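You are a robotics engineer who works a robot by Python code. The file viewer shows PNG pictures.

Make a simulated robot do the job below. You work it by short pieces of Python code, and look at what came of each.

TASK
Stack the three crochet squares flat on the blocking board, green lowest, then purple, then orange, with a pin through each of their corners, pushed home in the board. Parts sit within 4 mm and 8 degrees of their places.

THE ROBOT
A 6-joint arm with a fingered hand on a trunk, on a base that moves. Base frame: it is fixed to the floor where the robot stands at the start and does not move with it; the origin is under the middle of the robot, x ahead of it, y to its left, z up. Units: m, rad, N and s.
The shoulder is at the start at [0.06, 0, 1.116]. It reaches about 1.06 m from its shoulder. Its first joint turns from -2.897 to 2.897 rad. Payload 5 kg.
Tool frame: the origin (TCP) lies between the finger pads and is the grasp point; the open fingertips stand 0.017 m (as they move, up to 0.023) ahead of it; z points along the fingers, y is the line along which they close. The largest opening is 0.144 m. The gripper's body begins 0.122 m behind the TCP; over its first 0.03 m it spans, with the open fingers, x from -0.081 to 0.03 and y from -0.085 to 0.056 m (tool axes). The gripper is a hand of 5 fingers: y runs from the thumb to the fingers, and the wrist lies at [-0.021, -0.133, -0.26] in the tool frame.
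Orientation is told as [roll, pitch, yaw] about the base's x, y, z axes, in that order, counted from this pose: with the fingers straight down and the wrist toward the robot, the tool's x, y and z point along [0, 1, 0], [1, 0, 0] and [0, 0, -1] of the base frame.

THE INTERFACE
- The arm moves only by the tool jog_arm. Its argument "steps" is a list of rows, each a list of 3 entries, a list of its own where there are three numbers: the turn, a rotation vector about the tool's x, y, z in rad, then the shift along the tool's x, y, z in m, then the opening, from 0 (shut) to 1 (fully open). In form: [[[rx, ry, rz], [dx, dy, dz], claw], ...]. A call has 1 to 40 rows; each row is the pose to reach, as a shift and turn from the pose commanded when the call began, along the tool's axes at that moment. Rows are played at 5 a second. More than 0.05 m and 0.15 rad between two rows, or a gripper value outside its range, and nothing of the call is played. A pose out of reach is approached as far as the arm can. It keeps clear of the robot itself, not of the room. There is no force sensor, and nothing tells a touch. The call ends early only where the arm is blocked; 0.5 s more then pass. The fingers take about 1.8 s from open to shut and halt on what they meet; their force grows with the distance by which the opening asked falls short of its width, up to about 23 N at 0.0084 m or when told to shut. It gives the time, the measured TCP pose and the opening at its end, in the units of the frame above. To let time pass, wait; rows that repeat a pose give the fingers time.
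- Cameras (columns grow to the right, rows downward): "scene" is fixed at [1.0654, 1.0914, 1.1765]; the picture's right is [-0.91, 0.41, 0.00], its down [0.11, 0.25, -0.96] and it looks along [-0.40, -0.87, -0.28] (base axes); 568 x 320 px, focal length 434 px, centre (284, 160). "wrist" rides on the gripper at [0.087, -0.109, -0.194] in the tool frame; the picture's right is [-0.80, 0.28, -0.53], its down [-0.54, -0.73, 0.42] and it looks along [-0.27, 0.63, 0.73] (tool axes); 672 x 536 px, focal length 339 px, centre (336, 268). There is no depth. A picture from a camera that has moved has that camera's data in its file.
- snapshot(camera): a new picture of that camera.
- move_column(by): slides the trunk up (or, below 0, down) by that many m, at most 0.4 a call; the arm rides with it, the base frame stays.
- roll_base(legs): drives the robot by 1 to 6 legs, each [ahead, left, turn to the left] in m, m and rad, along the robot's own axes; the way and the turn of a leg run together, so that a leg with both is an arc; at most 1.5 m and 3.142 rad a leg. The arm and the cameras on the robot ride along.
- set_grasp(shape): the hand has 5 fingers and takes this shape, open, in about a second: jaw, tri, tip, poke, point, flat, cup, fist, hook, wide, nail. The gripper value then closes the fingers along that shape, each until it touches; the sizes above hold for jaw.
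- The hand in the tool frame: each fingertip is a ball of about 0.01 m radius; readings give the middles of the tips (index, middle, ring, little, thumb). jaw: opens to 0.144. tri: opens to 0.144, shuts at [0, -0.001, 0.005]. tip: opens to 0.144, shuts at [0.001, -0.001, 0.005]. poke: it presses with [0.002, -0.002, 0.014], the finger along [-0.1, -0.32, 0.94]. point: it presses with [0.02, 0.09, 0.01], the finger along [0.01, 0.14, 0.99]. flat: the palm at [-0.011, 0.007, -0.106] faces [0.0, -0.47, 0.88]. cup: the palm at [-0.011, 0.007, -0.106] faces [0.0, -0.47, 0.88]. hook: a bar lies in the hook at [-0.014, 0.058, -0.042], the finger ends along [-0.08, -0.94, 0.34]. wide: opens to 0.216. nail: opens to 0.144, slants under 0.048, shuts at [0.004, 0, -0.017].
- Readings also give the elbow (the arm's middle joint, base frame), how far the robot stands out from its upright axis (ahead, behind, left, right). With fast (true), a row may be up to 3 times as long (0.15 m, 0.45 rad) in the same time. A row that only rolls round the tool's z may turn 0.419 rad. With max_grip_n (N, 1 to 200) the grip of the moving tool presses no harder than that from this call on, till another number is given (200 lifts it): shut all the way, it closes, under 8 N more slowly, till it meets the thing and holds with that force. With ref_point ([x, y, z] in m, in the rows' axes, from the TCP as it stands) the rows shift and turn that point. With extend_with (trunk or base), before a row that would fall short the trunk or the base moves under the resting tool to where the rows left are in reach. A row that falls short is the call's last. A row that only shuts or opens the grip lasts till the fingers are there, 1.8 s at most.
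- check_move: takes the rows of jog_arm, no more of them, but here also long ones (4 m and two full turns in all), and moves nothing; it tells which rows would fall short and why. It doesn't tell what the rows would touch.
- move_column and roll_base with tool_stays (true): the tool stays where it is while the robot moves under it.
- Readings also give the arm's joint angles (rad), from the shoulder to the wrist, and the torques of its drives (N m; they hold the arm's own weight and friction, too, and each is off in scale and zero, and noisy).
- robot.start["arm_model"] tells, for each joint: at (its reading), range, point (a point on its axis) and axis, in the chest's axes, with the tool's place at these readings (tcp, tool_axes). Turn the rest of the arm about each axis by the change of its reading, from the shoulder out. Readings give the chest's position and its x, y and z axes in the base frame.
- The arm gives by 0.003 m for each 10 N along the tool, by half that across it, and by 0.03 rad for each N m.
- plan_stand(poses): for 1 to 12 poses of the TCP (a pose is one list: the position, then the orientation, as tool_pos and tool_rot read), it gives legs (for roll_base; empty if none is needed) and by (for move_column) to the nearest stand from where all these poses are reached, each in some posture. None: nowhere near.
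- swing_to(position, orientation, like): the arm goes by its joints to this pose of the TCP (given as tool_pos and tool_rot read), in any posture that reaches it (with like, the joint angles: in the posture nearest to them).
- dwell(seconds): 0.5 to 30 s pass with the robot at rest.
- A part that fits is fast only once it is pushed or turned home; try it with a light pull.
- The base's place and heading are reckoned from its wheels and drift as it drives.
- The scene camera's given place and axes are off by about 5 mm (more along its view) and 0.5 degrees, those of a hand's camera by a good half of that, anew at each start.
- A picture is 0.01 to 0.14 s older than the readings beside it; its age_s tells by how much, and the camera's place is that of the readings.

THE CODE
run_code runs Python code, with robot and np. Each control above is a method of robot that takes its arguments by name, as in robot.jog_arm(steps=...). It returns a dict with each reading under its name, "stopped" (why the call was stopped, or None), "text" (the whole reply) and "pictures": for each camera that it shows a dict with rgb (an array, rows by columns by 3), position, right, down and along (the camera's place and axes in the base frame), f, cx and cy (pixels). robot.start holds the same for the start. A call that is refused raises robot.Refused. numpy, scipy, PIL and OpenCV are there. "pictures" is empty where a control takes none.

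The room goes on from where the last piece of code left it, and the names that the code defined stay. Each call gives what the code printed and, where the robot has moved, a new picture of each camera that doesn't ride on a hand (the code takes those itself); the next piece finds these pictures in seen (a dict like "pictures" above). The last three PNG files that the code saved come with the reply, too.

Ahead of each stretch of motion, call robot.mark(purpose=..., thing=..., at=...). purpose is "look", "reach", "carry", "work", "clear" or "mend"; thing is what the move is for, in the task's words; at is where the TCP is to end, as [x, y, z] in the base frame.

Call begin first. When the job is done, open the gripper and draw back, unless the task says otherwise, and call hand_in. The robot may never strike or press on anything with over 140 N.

Request:
begin()

```text
The code runs in /workdir/runs/start0.
clock: 0.0
tool_pos: [0.4514, -0.1213, 1.1425]
tool_rot: [0.0, 0.0, -0.001]
grip_width: 0.1435
shape: jaw
fingertips: [[0.0092, 0.0808, 0.0045], [-0.0163, 0.0814, 0.006], [-0.0394, 0.0838, 0.0002], [-0.0617, 0.0797, -0.025], [-0.0006, -0.0834, 0.0028]]
joint angles: [0.503, -0.435, 0.0, 2.224, 0.159, 0.948, -0.956]
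joint torques: [-1.67, -7.33, 0.6, -21.27, 1.24, -1.23, -0.15]
elbow: [-0.0382, 0.0557, 1.4505]
trunk travel left (down, up): [-0.525, 0.065]
robot x, y, heading: [-0.0005, 0.0018, -0.001]
stands out: [0.56, 0.319, 0.319, 0.319]
chest position: [0.0004, 0.0005, 1.1149]
chest axes: [[1.0, 0.0, -0.0001], [0.0, 1.0, -0.0002], [0.0001, 0.0002, 1.0]]
at 0 s; pictures: scene
```

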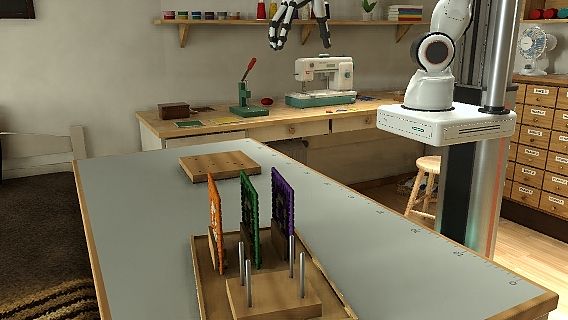

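```python
from PIL import Image
import json
print({k:v for k,v in robot.start.items() if k not in ('pictures',)})
s=robot.snapshot(camera='scene')
w=robot.snapshot(camera='wrist')
print(s.keys())
sp=s['pictures']['scene']; wp=w['pictures']['wrist']
for p in (sp,wp): print({k:v for k,v in p.items() if k!='rgb'})
Image.fromarray(sp['rgb']).crop((150,130,400,320)).resize((1250,950),Image.BICUBIC).save('a.png')
Image.fromarray(wp['rgb']).resize((1344,1072),Image.BICUBIC).save('b.png')
```

```text
{'stopped': None, 'text': 'clock: 0.0\ntool_pos: [0.4514, -0.1213, 1.1425]\ntool_rot: [0.0, 0.0, -0.001]\ngrip_width: 0.1435\nshape: jaw\nfingertips: [[0.0092, 0.0808, 0.0045], [-0.0163, 0.0814, 0.006], [-0.0394, 0.0838, 0.0002], [-0.0617, 0.0797, -0.025], [-0.0006, -0.0834, 0.0028]]\njoint angles: [0.503, -0.435, 0.0, 2.224, 0.159, 0.948, -0.956]\njoint torques: [-1.67, -7.33, 0.6, -21.27, 1.24, -1.23, -0.15]\nelbow: [-0.0382, 0.0557, 1.4505]\ntrunk travel left (down, up): [-0.525, 0.065]\nrobot x, y, heading: [-0.0005, 0.0018, -0.001]\nstands out: [0.56, 0.319, 0.319, 0.319]\nchest position: [0.0004, 0.0005, 1.1149]\nchest axes: [[1.0, 0.0, -0.0001], [0.0, 1.0, -0.0002], [0.0001, 0.0002, 1.0]]', 'clock': 0.0, 'tool_pos': [0.4514, -0.1213, 1.1425], 'tool_rot': [0.0, 0.0, -0.001], 'grip_width': 0.1435, 'shape': 'jaw', 'fingertips': [[0.0092, 0.0808, 0.0045], [-0.0163, 0.0814, 0.006], [-0.0394, 0.0838, 0.0002], [-0.0617, 0.0797, -0.025], [-0.0006, -0.0834, 0.0028]], 'joint angles': [0.503, -0.435, 0.0, 2.224, 0.159, 0.948, -0.956], 'joint torques': [-1.67, -7.33, 0.6, -21.27, 1.24, -1.23, -0.15], 'elbow': [-0.0382, 0.0557, 1.4505], 'trunk travel left (down, up)': [-0.525, 0.065], 'robot x, y, heading': [-0.0005, 0.0018, -0.001], 'stands out': [0.56, 0.319, 0.319, 0.319], 'chest position':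 [0.0004, 0.0005, 1.1149], 'chest axes': [[1.0, 0.0, -0.0001], [0.0, 1.0, -0.0002], [0.0001, 0.0002, 1.0]], 'arm_model': {'at': [0.50318, -0.43441, 0.0, 2.22268, 0.15882, 0.94841, -0.95557], 'range': [[-2.86234, 2.86234], [-1.46608, 2.05949], [0.0, 0.0], [0.03491, 2.56563], [-2.86234, 2.86234], [-2.86234, 2.86234], [-3.00197, 3.00197]], 'point': [[0.0599, -0.0002, -0.1714], [0.0598, -0.0002, 0.0003], [0.0207, 0.0213, 0.0965], [-0.0395, 0.0544, 0.3376], [0.0802, -0.0115, 0.3475], [0.3188, -0.1429, 0.2873], [0.3609, -0.1429, 0.2314]], 'axis': [[0.0001, 0.0002, -1.0], [0.4823, 0.876, 0.0003], [0.0, 0.0, 0.0], [0.4823, 0.876, 0.0003], [0.8554, -0.4709, -0.2157], [0.8661, 0.4992, 0.0261], [0.6018, -0.0004, -0.7987]], 'slides': [False, False, False, False, False, False, False], 'tcp': [0.4521, -0.1217, 0.0271], 'tool_axes': [[0.0006, 1.0, -0.0001], [1.0, -0.0006, -0.0001], [-0.0001, -0.0001, -1.0]]}}
dict_keys(['stopped', 'text', 'taken', 'pictures'])
{'position': array([1.0654, 1.0914, 1.1765]), 'right': array([-0.9106,  0.4132,  0.    ]), 'down': array([ 0.1147,  0.2527, -0.9607]), 'along': array([-0.3969, -0.8749, -0.2775]), 'f': 434.2, 'cx': 284.0, 'cy': 160.0, 'age_s': 0.049}
{'position': array([ 0.3447, -0.0344,  1.3353]), 'right': array([ 0.2831, -0.7967,  0.534 ]), 'down': array([-0.7271, -0.5413, -0.4223]), 'along': array([ 0.6255, -0.2687, -0.7325]), 'f': 338.7, 'cx': 336.0, 'cy': 268.0, 'age_s': 0.029}
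at 0 s; pictures: a.png, b.png
```

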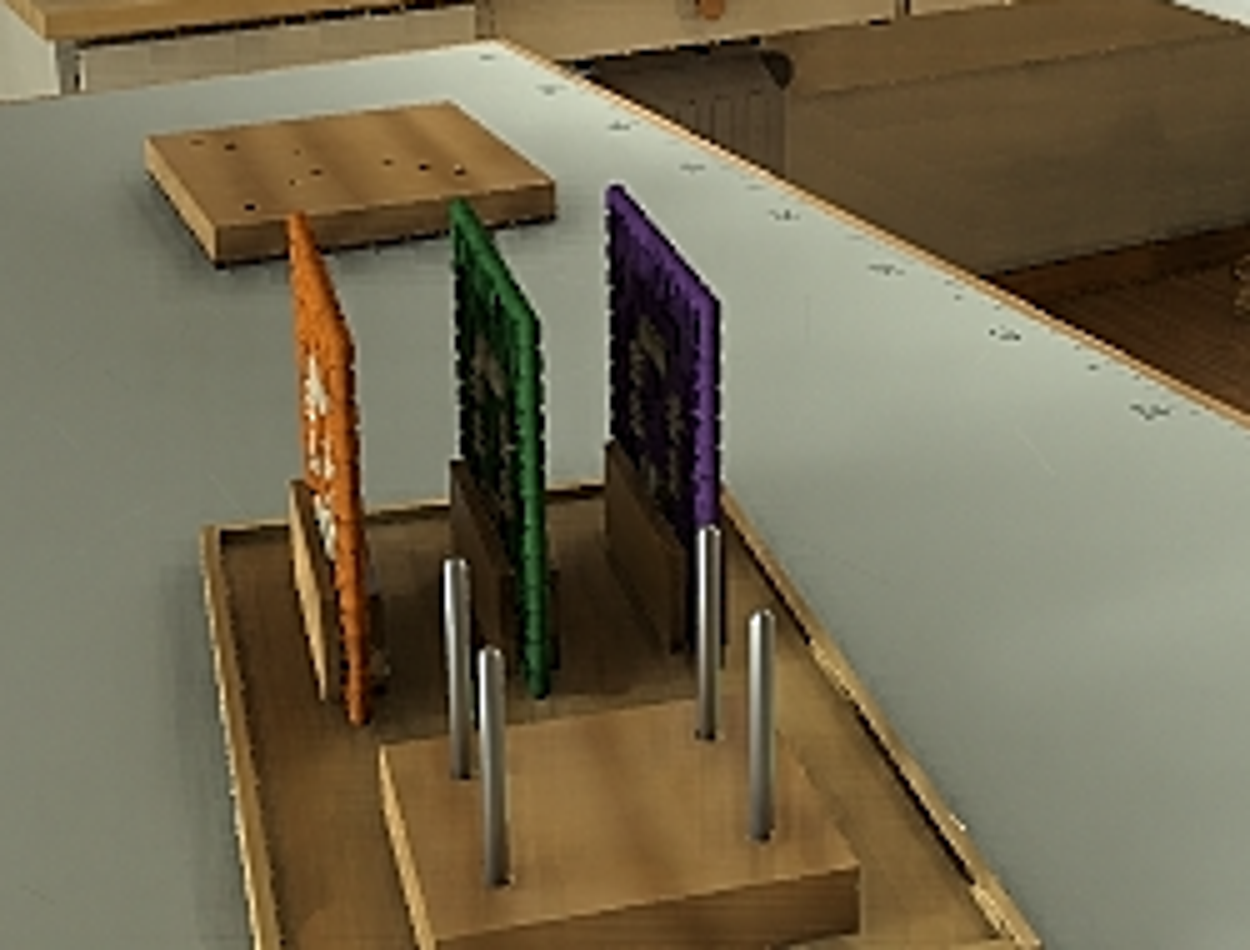

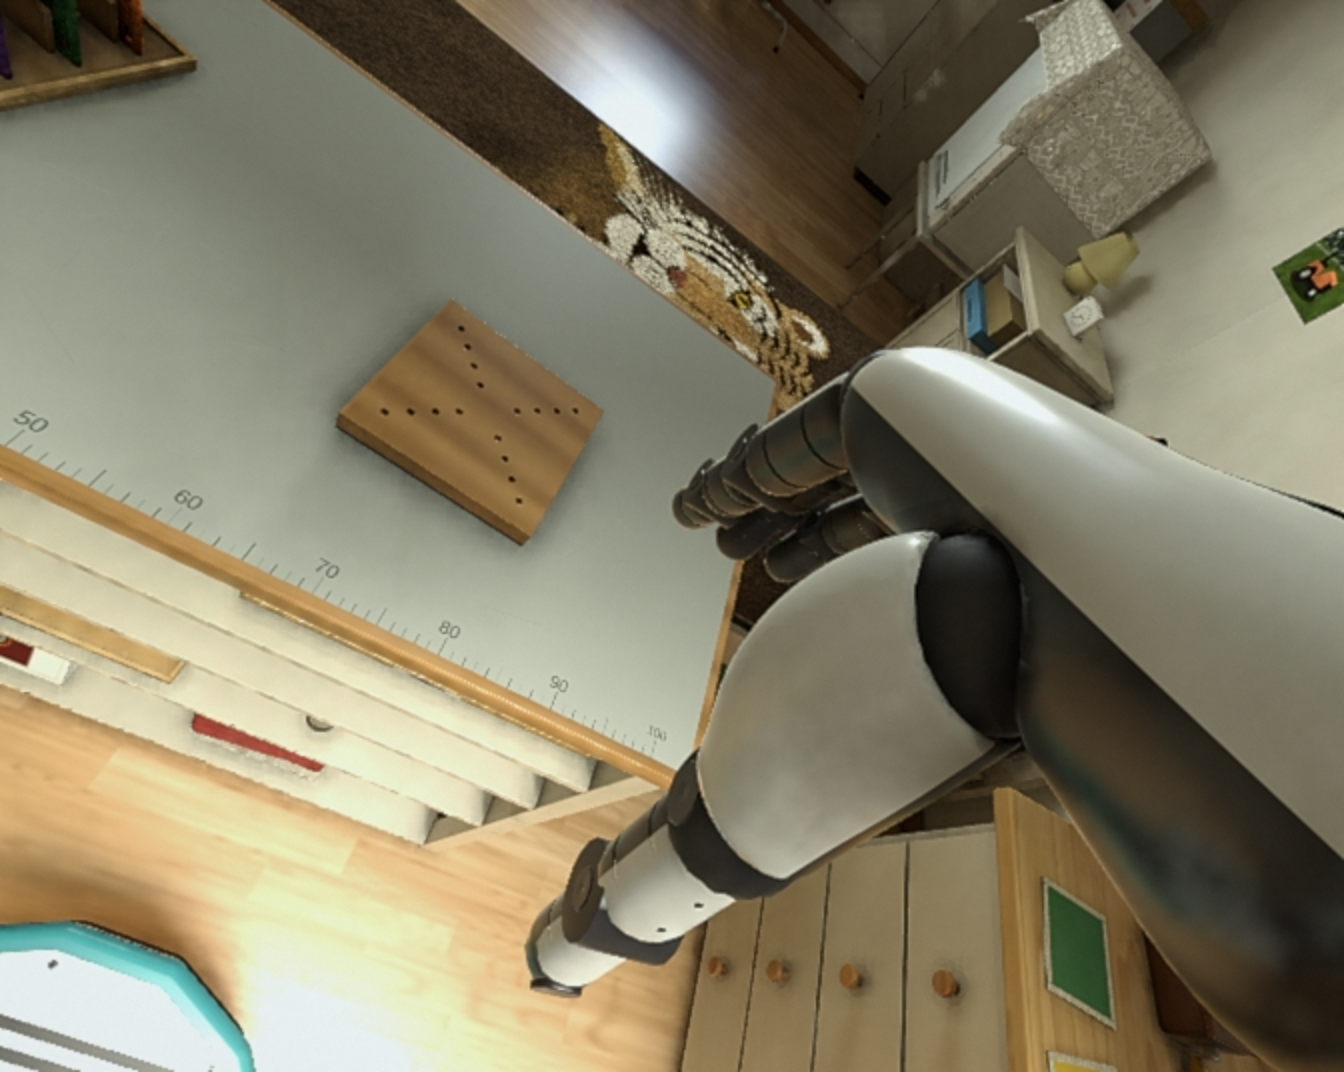

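```python
from scipy.spatial.transform import Rotation as Rot
def ray(p,u,v):
    d=np.array(p['along'])+np.array(p['right'])*(u-p['cx'])/p['f']+np.array(p['down'])*(v-p['cy'])/p['f']
    return np.array(p['position']),d/np.linalg.norm(d)
def tri(obs):
    A=np.zeros((3,3));b=np.zeros(3);rs=[]
    for p,u,v in obs:
        o,d=ray(p,u,v);M=np.eye(3)-np.outer(d,d);A+=M;b+=M@o;rs.append((o,M))
    x=np.linalg.solve(A,b)
    return x,[float(np.linalg.norm(M@(x-o))) for o,M in rs]
def onz(p,u,v,z):
    o,d=ray(p,u,v);return o+d*(z-o[2])/d[2]
def proj(p,X):
    r=np.array(X)-p['position'];z=r@p['along']
    return np.array([p['cx']+p['f']*(r@p['right'])/z,p['cy']+p['f']*(r@p['down'])/z])
def crop(p,box,sc,name):
    im=Image.fromarray(p['rgb']).crop(box);im=im.resize((im.width*sc,im.height*sc),Image.BICUBIC);im.save(name)
np.set_printoptions(precision=4,suppress=True)
S0,W0=sp,wp
sc=[(179,157.6),(240,150.2),(261,166.2),(193.4,175.4)]
wc=[(301.5,205.5),(262,269),(168.5,208),(226,149.5)]
for a,b in zip(sc,wc): print(tri([(sp,*a),(wp,*b)]))
crop(wp,(160,140,310,285),8,'a.png')
crop(wp,(0,0,120,70),8,'b.png')
crop(sp,(180,160,360,320),7,'c.png')
```

```text
(array([ 0.8498, -0.095 ,  0.8456]), [0.0001695185155965432, 0.0001695185155966154])
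(array([ 0.6696, -0.0907,  0.8471]), [0.002378412506445625, 0.002378412506445633])
(array([0.6719, 0.0823, 0.8467]), [0.0014788435343396594, 0.001478843534339567])
(array([0.851 , 0.0814, 0.8468]), [0.0010207662920097913, 0.0010207662920099266])
at 0 s; pictures: a.png, b.png, c.png
```

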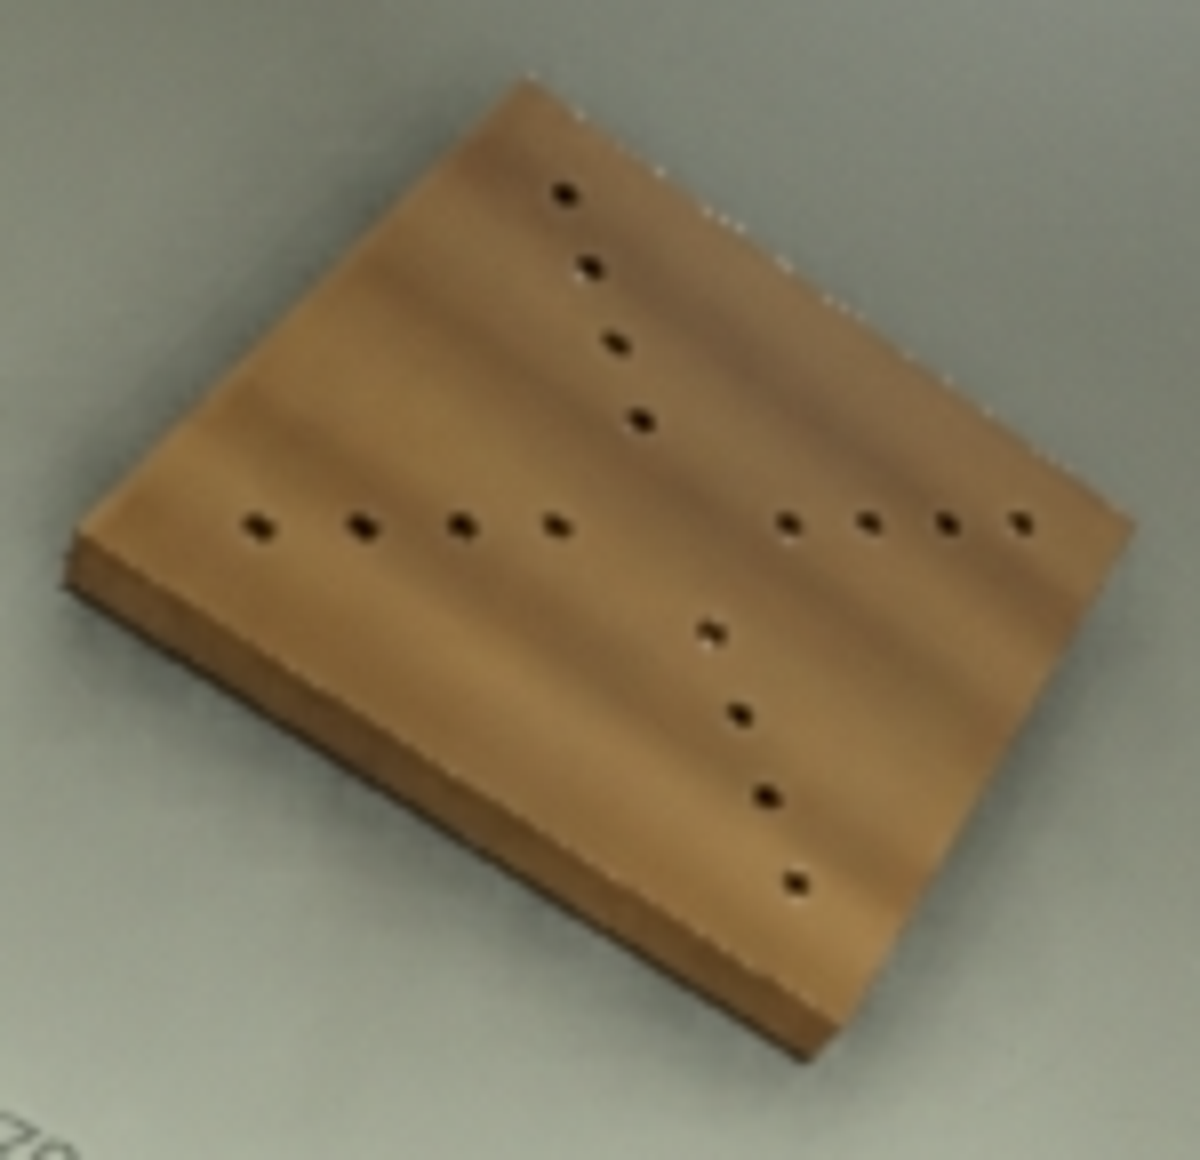

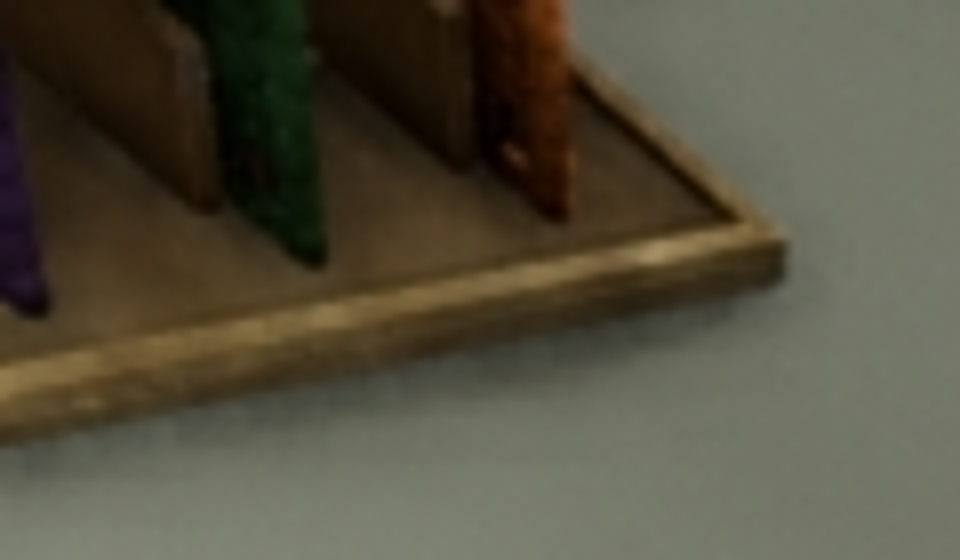

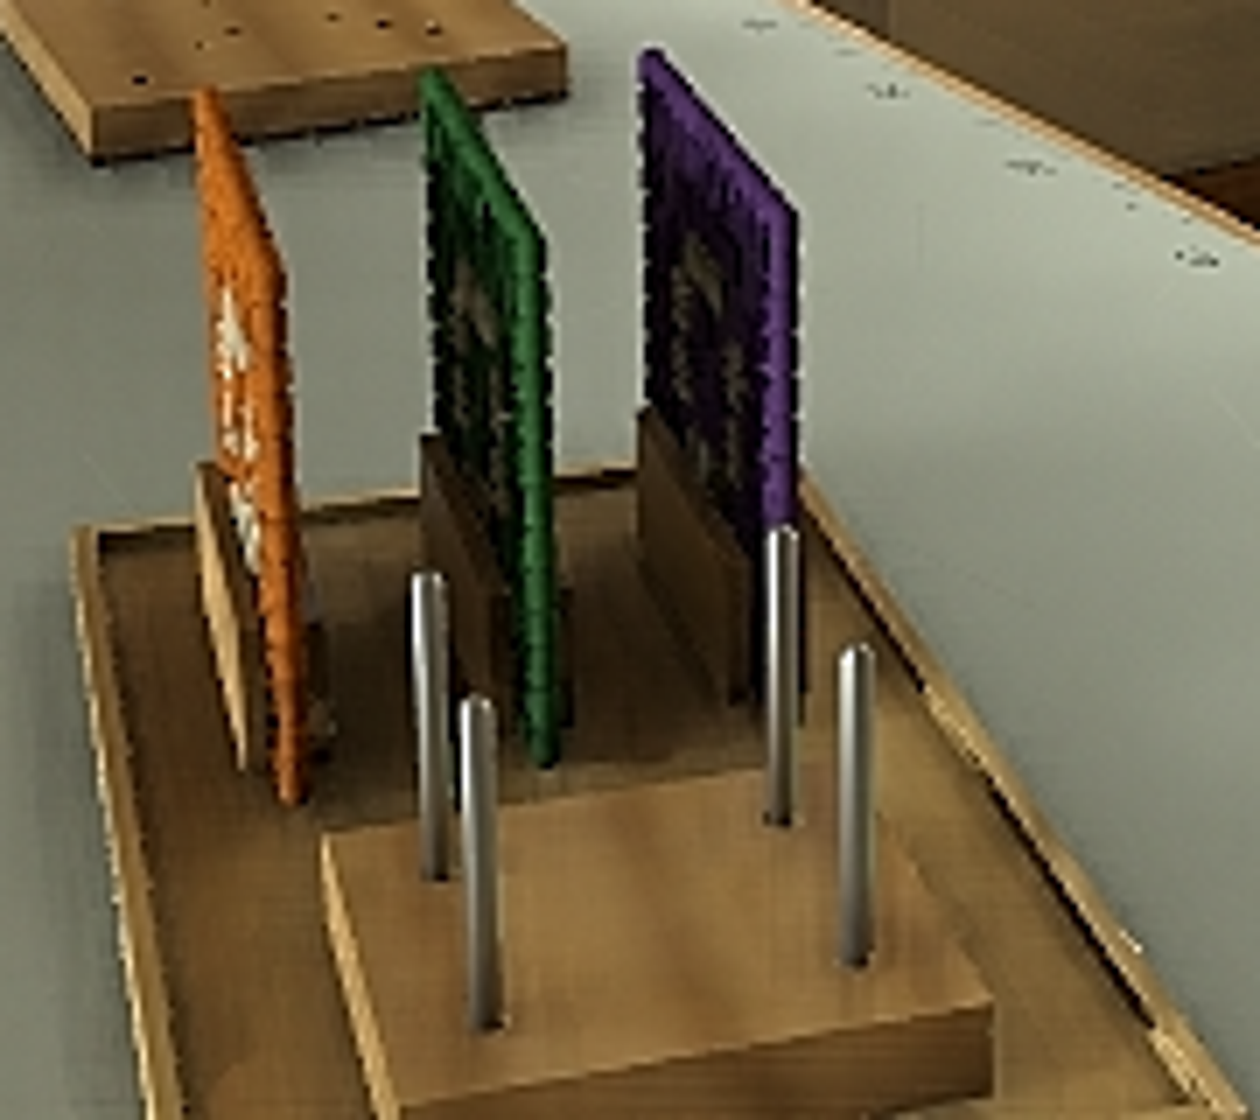

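```python
hs=[(565,194),(590,268),(616,343),(641,420),(259,527),(364,526),(462,525),(557,525),(1020,522),(947,523),(869,522),(788,524),(796,883),(767,796),(739,713),(711,632)]
H=np.array([onz(W0,160+u/8,140+v/8,0.8465) for u,v in hs]);print(H, H.mean(0))
c=H.mean(0);print(np.linalg.norm(H-c,axis=1)/2**.5)
# board thickness
for (t,b) in [((80,530),(65,585)),((843,1022),(808,1062))]:
    T=onz(W0,160+t[0]/8,140+t[1]/8,0.8465);o,d=ray(W0,160+b[0]/8,140+b[1]/8)
    s=((T-o)[:2]@d[:2])/(d[:2]@d[:2]);print(T,o+s*d)
f=lambda u,v:(180+u/7,160+v/7)
print('tray corner',tri([(S0,*f(75,528)),(W0,787/8,240/8)]))
for z in (0.83,):
  for n,uv in [('p',(35,315)),('g',(315,266)),('o',(560,220))]: print(n,onz(W0,uv[0]/8,uv[1]/8,z))
  for n,uv in [('g',(545,768)),('o',(292,806))]: print(n,onz(S0,*f(*uv),z))
def vert(p,T,u,v):
    o,d=ray(p,u,v);s=((T-o)[:2]@d[:2])/(d[:2]@d[:2]);return o+s*d
for z in (0.85,0.86):
  for b,t in [((435,878),(428,572)),((488,1025),(478,697)),((781,822),(782,527)),((855,963),(857,645))]:
    B=onz(S0,*f(*b),z);print(B,vert(S0,B,*f(*t)))
print(vert(S0,onz(S0,*f(545,768),0.83),*f(530,232)),vert(S0,onz(S0,*f(292,806),0.83),*f(270,262)))
```

```text
[[ 0.8277  0.0577  0.8465]
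 [ 0.8127  0.043   0.8465]
 [ 0.7979  0.0282  0.8465]
 [ 0.7827  0.0136  0.8465]
 [ 0.6989  0.059   0.8465]
 [ 0.7139  0.0438  0.8465]
 [ 0.7286  0.029   0.8465]
 [ 0.7432  0.0139  0.8465]
 [ 0.8261 -0.0707  0.8465]
 [ 0.8115 -0.0561  0.8465]
 [ 0.7971 -0.0408  0.8465]
 [ 0.782  -0.0259  0.8465]
 [ 0.6972 -0.07    0.8465]
 [ 0.7126 -0.055   0.8465]
 [ 0.7276 -0.0403  0.8465]
 [ 0.7423 -0.0256  0.8465]] [ 0.7626 -0.006   0.8465]
[0.0644 0.0496 0.0348 0.0198 0.0644 0.0493 0.0346 0.0197 0.0641 0.0495
 0.0346 0.0196 0.0647 0.0495 0.0347 0.02  ]
[0.6747 0.0831 0.8465] [0.6749 0.0827 0.8268]
[ 0.6733 -0.0936  0.8465] [ 0.6732 -0.0938  0.826 ]
tray corner (array([0.9254, 0.381 , 0.8333]), [0.0001107352262544737, 0.00011073522625444491])
p [0.7817 0.4222 0.83  ]
g [0.8355 0.4134 0.83  ]
o [0.89   0.4053 0.83  ]
g [0.8569 0.5347 0.83  ]
o [0.9119 0.5269 0.83  ]
[0.903  0.5962 0.85  ] [0.9026 0.5964 0.9152]
[0.91  0.645 0.85 ] [0.9103 0.6449 0.9153]
[0.8334 0.6057 0.85  ] [0.8335 0.6056 0.9146]
[0.8417 0.6551 0.85  ] [0.8421 0.6549 0.9151]
[0.908  0.6114 0.86  ] [0.9076 0.6115 0.9232]
[0.9147 0.6587 0.86  ] [0.915  0.6586 0.9233]
[0.8405 0.6206 0.86  ] [0.8406 0.6205 0.9226]
[0.8486 0.6685 0.86  ] [0.8489 0.6683 0.9231]
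[0.8578 0.5343 0.955 ] [0.9114 0.527  0.9543]
at 0 s; pictures: none, as the robot has not moved
```

```python
for uv in [(0,470),(300,610),(668,783)]: print('edge',onz(W0,uv[0]/2,uv[1]/2,0.826))
for uv in [(559,296),(400,218),(251,138),(73,160),(100,318)]: print('edge s',onz(S0,*uv,0.826))
R0=np.array([[0,1,0],[1,0,0],[0,0,-1.]]).T
def rpy2R(r): return Rot.from_euler('xyz',r).as_matrix()@R0
def R2rpy(R): return Rot.from_matrix(R@R0.T).as_euler('xyz')
AM=robot.start['arm_model']
def fk(q,allpts=False):
    R=np.eye(3);t=np.zeros(3);pts=[]
    for i in range(7):
        p=np.array(AM['point'][i]);pts.append(R@p+t)
        a=np.array(AM['axis'][i])
        if np.linalg.norm(a)<.5: continue
        Ri=Rot.from_rotvec(a/np.linalg.norm(a)*(q[i]-AM['at'][i])).as_matrix()
        t=t+R@(p-Ri@p);R=R@Ri
    out=(R@np.array(AM['tcp'])+t,R@np.array(AM['tool_axes']).T)
    return out+(pts,) if allpts else out
from scipy.optimize import least_squares
lo=np.array([r[0] for r in AM['range']]);hi=np.array([r[1] for r in AM['range']])
idx=[0,1,3,4,5,6]
def ik(P,R,chest,q0,yaw=0):
    Rc=Rot.from_euler('z',yaw).as_matrix()
    Pl=Rc.T@(np.array(P)-chest);Rl=Rc.T@R
    def f(x):
        q=np.zeros(7);q[idx]=x;p,r=fk(q)
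        return np.r_[p-Pl,0.3*Rot.from_matrix(r@Rl.T).as_rotvec()]
    r=least_squares(f,np.clip(np.array(q0)[idx],lo[idx]+1e-4,hi[idx]-1e-4),bounds=(lo[idx],hi[idx]))
    q=np.zeros(7);q[idx]=r.x;return q,np.linalg.norm(r.fun)
def Rdown(yaw): return rpy2R([0,0,yaw])
def Rflat(yaw): return Rdown(yaw)@Rot.from_rotvec([np.pi/2,0,0]).as_matrix()
print(Rflat(np.pi/2))
q0=robot.start['joint angles']
poses={'pinfar':([0.912,0.647,0.905],Rdown(0.2)),'orange':([0.90,0.466,0.94],Rdown(-0.17)),'orangeup':([0.90,0.466,1.08],Rdown(-0.17)),'hole':([0.812,-0.056,0.9],Rdown(0)),'hole2':([0.712,0.044,0.9],Rdown(0)),'flat':([0.762,0.045,0.905],Rflat(np.pi/2))}
for ch in ([0.15,0.3,1.115],[0.15,0.35,1.05],[0.18,0.35,1.0]):
    print(ch)
    for n,(P,R) in poses.items():
        print(n,*ik(P,R,np.array(ch),q0))
print(robot.plan_stand(poses=[list(P)+list(R2rpy(R)) for P,R in poses.values()]))
```

```text
edge [0.518  0.2052 0.826 ]
edge [0.5303 0.0177 0.826 ]
edge [ 0.5501 -0.2985  0.826 ]
edge s [0.4972 0.7678 0.826 ]
edge s [0.5257 0.4603 0.826 ]
edge s [ 0.5546 -0.3164  0.826 ]
edge s [ 1.123  -0.2673  0.826 ]
edge s [1.0826 0.5559 0.826 ]
[[-1.  0. -0.]
 [ 0.  0. -1.]
 [ 0. -1. -0.]]
[0.15, 0.3, 1.115]
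pinfar [-0.4804  0.7775  0.      1.3264 -0.5302  0.5117  0.4609] 2.0780965694699472e-15
orange [-0.2938  0.5485  0.      1.6147 -0.7777  0.5422  0.8277] 2.830887478233748e-11
orangeup [-0.2938  0.4092  0.      1.4623 -0.6396  0.8401  0.4833] 2.1941861003752746e-11
hole [ 0.6773  0.6591  0.      1.5435  0.6329  0.6432 -1.4532] 2.4261467477206003e-13
hole2 [ 0.6443  0.34    0.      2.058   0.9711  0.4847 -1.72  ] 3.672480519987487e-13
flat [-0.0095  0.8102  0.      1.645  -1.4781  1.2863 -1.154 ] 1.8255270965756341e-10
[0.15, 0.35, 1.05]
pinfar [-0.4097  0.6386  0.      1.3891 -0.4137  0.5722  0.259 ] 1.4500842831355473e-13
orange [-0.2094  0.4376  0.      1.6113 -0.6151  0.6124  0.554 ] 2.833859371533072e-13
orangeup [-0.2094  0.3454  0.      1.3927 -0.5635  0.9534  0.2716] 8.949402230806508e-13
hole [ 0.7387  0.6625  0.      1.3625  0.4395  0.8406 -1.3758] 2.5889281441761936e-13
hole2 [ 0.7254  0.3009  0.      1.9175  0.6589  0.6634 -1.5298] 4.789534583025726e-09
flat [ 0.0775  0.6901  0.      1.6581 -1.4761  1.2786 -1.2887] 9.53001675199955e-13
[0.18, 0.35, 1.0]
pinfar [-0.4296  0.512   0.      1.4605 -0.4288  0.6401  0.2468] 8.09134370844211e-12
orange [-0.2209  0.3112  0.      1.6627 -0.5979  0.6971  0.4893] 5.815010067574797e-14
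orangeup [-0.221   0.2525  0.      1.3961 -0.5809  1.0599  0.2186] 3.224706283311918e-13
hole [ 0.7717  0.5507  0.      1.4131  0.3893  0.9201 -1.3801] 2.5097172058418066e-09
hole2 [ 0.7676  0.1772  0.      1.9442  0.543   0.7729 -1.4842] 7.361971030338918e-10
flat [ 0.0818  0.5371  0.      1.7682 -1.4653  1.2987 -1.3405] 2.0869601723654123e-14
solution.py:74: UserWarning: Gimbal lock detected. Setting third angle to zero since it is not possible to uniquely determine all angles.
{'stopped': None, 'text': 'legs: [[0.15, 0.3, 0.0]]\nby: 0.0', 'legs': [[0.15, 0.3, 0.0]], 'by': 0.0, 'pictures': {}}
at 0 s; pictures: scene
```

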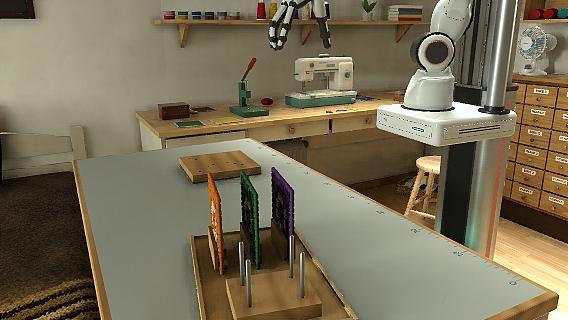

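```python
robot.mark(purpose='reach',thing='first pin',at=[0.59,0.2,1.14])
r=robot.roll_base(legs=[[0.14,0.32,0.0]]);print(r['text'])
r=robot.set_grasp(shape='tip');print(r['text'])
LOG=[]
def snap(name=None,sc=2):
    w=robot.snapshot(camera='wrist');p=w['pictures']['wrist']
    p['state']=dict(state);LOG.append(p)
    if name: Image.fromarray(p['rgb']).resize((672*sc,536*sc),Image.BICUBIC).save(name)
    return p
state={k:v for k,v in r.items() if k not in('pictures','text')}
W1=snap('a.png')
crop(W1,(20,30,260,240),5,'b.png')
```

```text
clock: 2.3
tool_pos: [0.5908, 0.1927, 1.1431]
tool_rot: [-0.001, 0.0, 0.001]
grip_width: 0.1435
shape: jaw
fingertips: [[0.0092, 0.0808, 0.0045], [-0.0163, 0.0814, 0.006], [-0.0394, 0.0838, 0.0002], [-0.0617, 0.0797, -0.025], [-0.0006, -0.0834, 0.0028]]
joint angles: [0.503, -0.435, 0.0, 2.222, 0.157, 0.948, -0.955]
joint torques: [-1.29, -7.61, 0.59, -20.9, 1.28, -1.22, -0.13]
elbow: [0.0973, 0.3682, 1.452]
trunk travel left (down, up): [-0.525, 0.065]
robot x, y, heading: [0.1418, 0.3146, 0.002]
stands out: [0.56, 0.319, 0.319, 0.319]
chest position: [0.139, 0.3142, 1.1162]
chest axes: [[1.0, 0.0023, 0.0001], [-0.0023, 1.0, 0.0003], [-0.0001, -0.0003, 1.0]]
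clock: 3.2
tool_pos: [0.5913, 0.1949, 1.1426]
tool_rot: [-0.001, 0.0, -0.001]
grip_width: 0.1358
shape: tip
fingertips: [[0.0012, 0.081, 0.0042], [-0.0124, -0.0051, -0.065], [-0.0361, -0.0109, -0.0716], [-0.052, -0.0133, -0.0804], [-0.0006, -0.0834, 0.0028]]
joint angles: [0.503, -0.436, 0.0, 2.224, 0.159, 0.948, -0.953]
joint torques: [-2.15, -6.34, 0.3, -20.68, 1.3, -1.22, -0.15]
elbow: [0.0973, 0.3711, 1.4536]
trunk travel left (down, up): [-0.525, 0.065]
robot x, y, heading: [0.1418, 0.3147, 0.002]
stands out: [0.545, 0.319, 0.319, 0.319]
chest position: [0.1405, 0.3143, 1.1145]
chest axes: [[1.0, 0.0023, -0.0001], [-0.0023, 1.0, -0.0002], [0.0001, 0.0002, 1.0]]
at 3 s; pictures: scene, a.png, b.png
```

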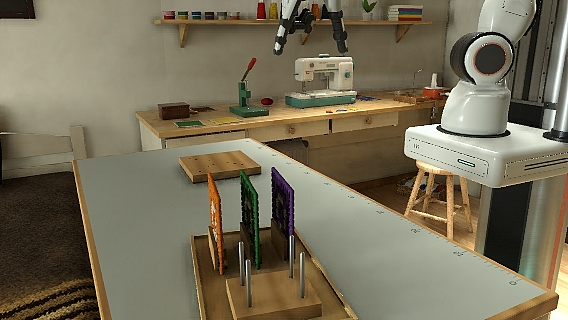

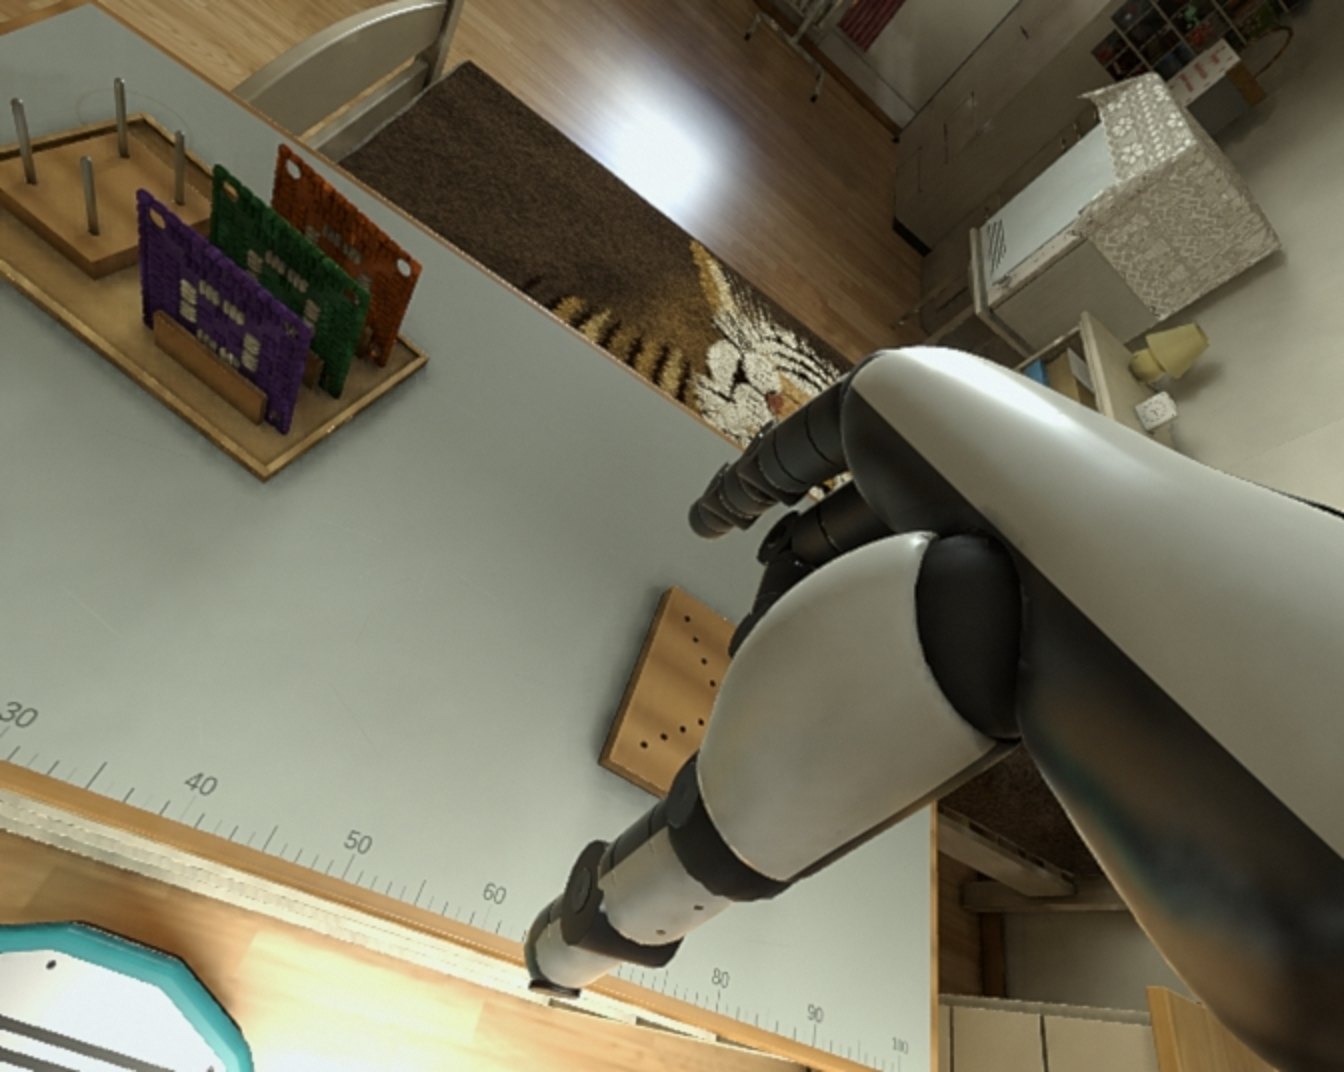

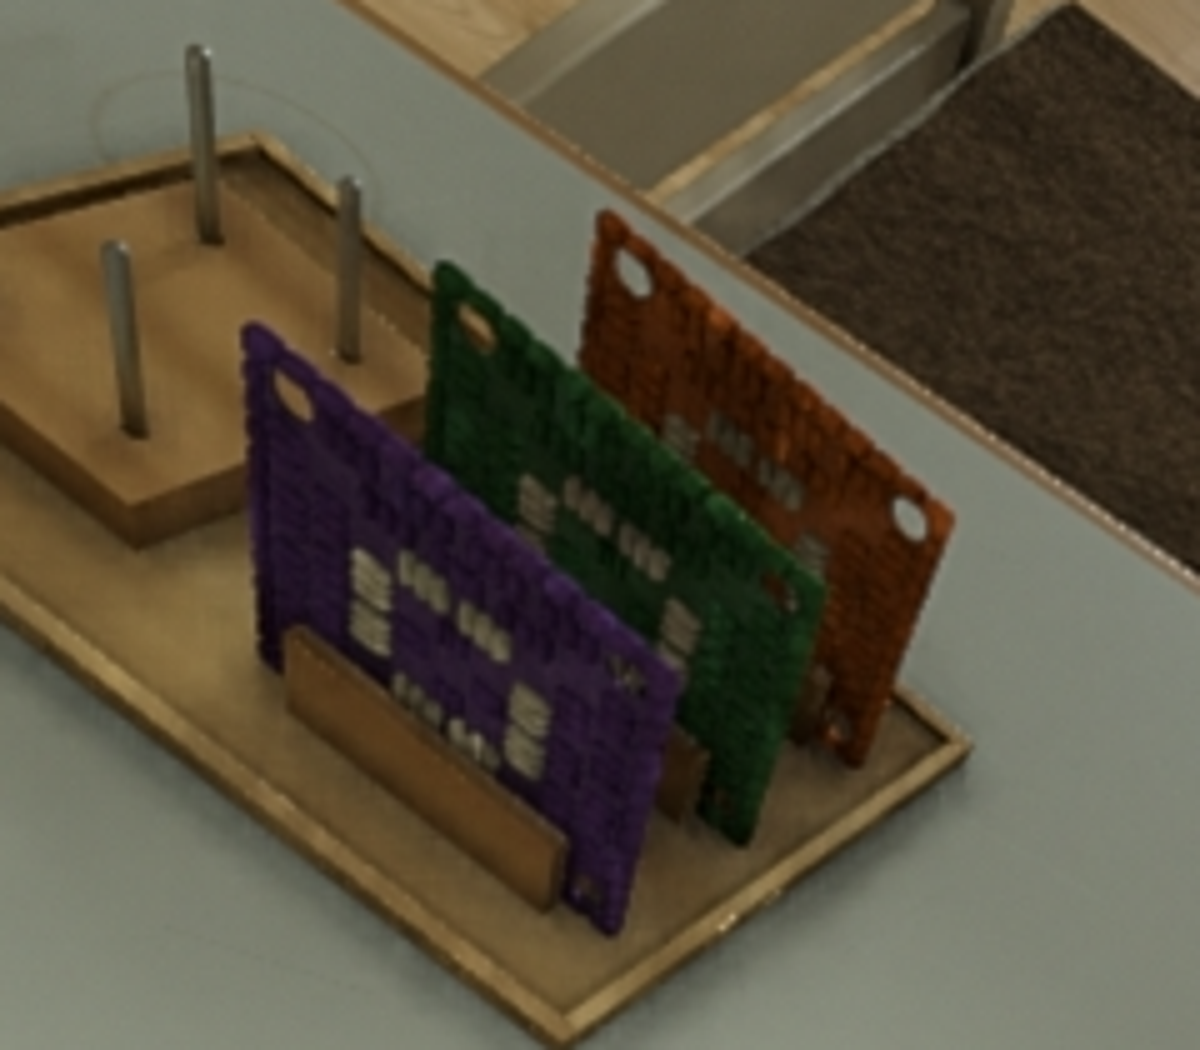

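```python
g=lambda u,v:(20+u/5,30+v/5)
pw={'A':((116,243),(135,432)),'B':((348,179),(349,357)),'C':((198,47),(210,240))}
ps={'A':((782,527),(781,822)),'B':((428,572),(435,878)),'C':((478,697),(488,1025)),'D':((857,645),(855,963))}
for k in pw:
    for j in (0,1): print(k,j,tri([(W1,*g(*pw[k][j])),(S0,*f(*ps[k][j]))]))
print('D',tri([(W1,8.5,49.5),(S0,*f(*ps['D'][0]))]),tri([(W1,15.5,91),(S0,*f(*ps['D'][1]))]))
sq={'p':[((250,325),(785,205)),((680,680),(650,50))],'g':[((443,263),(530,232)),((822,585),(430,70))],'o':[((607,212),(270,262)),((952,515),(205,90))]}
SQ={}
for k,v in sq.items():
    SQ[k]=[tri([(W1,*g(*a)),(S0,*f(*b))]) for a,b in v];print(k,SQ[k])
def onplane(p,u,v,P0,n):
    o,d=ray(p,u,v);return o+d*((P0-o)@n)/(d@n)
for k,hl in {'o':[(632,272),(910,519),(838,727)],'p':[(293,394),(627,675),(587,890)],'g':[(476,325),(778,590),(725,800)]}.items():
    a,b=SQ[k][0][0],SQ[k][1][0];e=(a-b);n=np.cross(e,[0,0,1]);n/=np.linalg.norm(n)
    P=[onplane(W1,*g(*h),a,n) for h in hl];print(k,np.linalg.norm(e),np.degrees(np.arctan2(n[1],n[0])),P,np.linalg.norm(P[0]-P[1]),np.linalg.norm(P[2]-P[1]))
crop(W1,(290,280,390,400),9,'a.png')
crop(W1,(250,400,350,510),9,'b.png')
crop(W1,(330,200,430,300),9,'c.png')
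```

```text
A 0 (array([0.8306, 0.6001, 0.9115]), [0.00030080070640855713, 0.00030080070640846974])
A 1 (array([0.8301, 0.6001, 0.8459]), [0.0005944591445724969, 0.0005944591445725307])
B 0 (array([0.8997, 0.59  , 0.9112]), [0.0008783538034577303, 0.0008783538034575921])
B 1 (array([0.9002, 0.5898, 0.8453]), [0.0007423734360286888, 0.0007423734360288451])
C 0 (array([0.9075, 0.6389, 0.9113]), [0.0006844539107983386, 0.0006844539107983519])
C 1 (array([0.9074, 0.6392, 0.8453]), [0.0005393183082252514, 0.0005393183082254706])
D (array([0.8386, 0.6495, 0.9115]), [0.0006114967960956289, 0.0006114967960955302]) (array([0.838 , 0.6497, 0.8454]), [0.0009121204783151457, 0.0009121204783150543])
p [(array([0.7998, 0.5388, 0.9532]), [0.0014662599836204303, 0.001466259983620511]), (array([0.7814, 0.4177, 0.9524]), [0.00012064187468336145, 0.0001206418746833743])]
g [(array([0.855 , 0.5309, 0.9527]), [0.0016125786162212291, 0.0016125786162208549]), (array([0.8372, 0.4121, 0.9524]), [0.0004405829350536308, 0.00044058293505330146])]
o [(array([0.9093, 0.5228, 0.9519]), [0.00108158002118769, 0.001081580021187787]), (array([0.8914, 0.403 , 0.9518]), [0.00044476673081199494, 0.0004447667308120299])]
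o 0.1210757845419995 -8.531202818053771 [array([0.9079, 0.5136, 0.9388]), array([0.8931, 0.4146, 0.938 ]), array([0.8931, 0.4144, 0.8369])] 0.1001210907934521 0.1010857355878252
p 0.12248911819888182 -8.624745136832384 [array([0.7983, 0.5292, 0.9403]), array([0.7835, 0.4315, 0.9393]), array([0.7834, 0.4309, 0.8391])] 0.09881265471680063 0.1001910954183528
g 0.12014273450304121 -8.51957824439983 [array([0.8537, 0.5219, 0.9399]), array([0.839 , 0.4238, 0.9378]), array([0.8387, 0.4219, 0.8399])] 0.09920664355925304 0.09792696349610608
at 3 s; pictures: a.png, b.png, c.png
```

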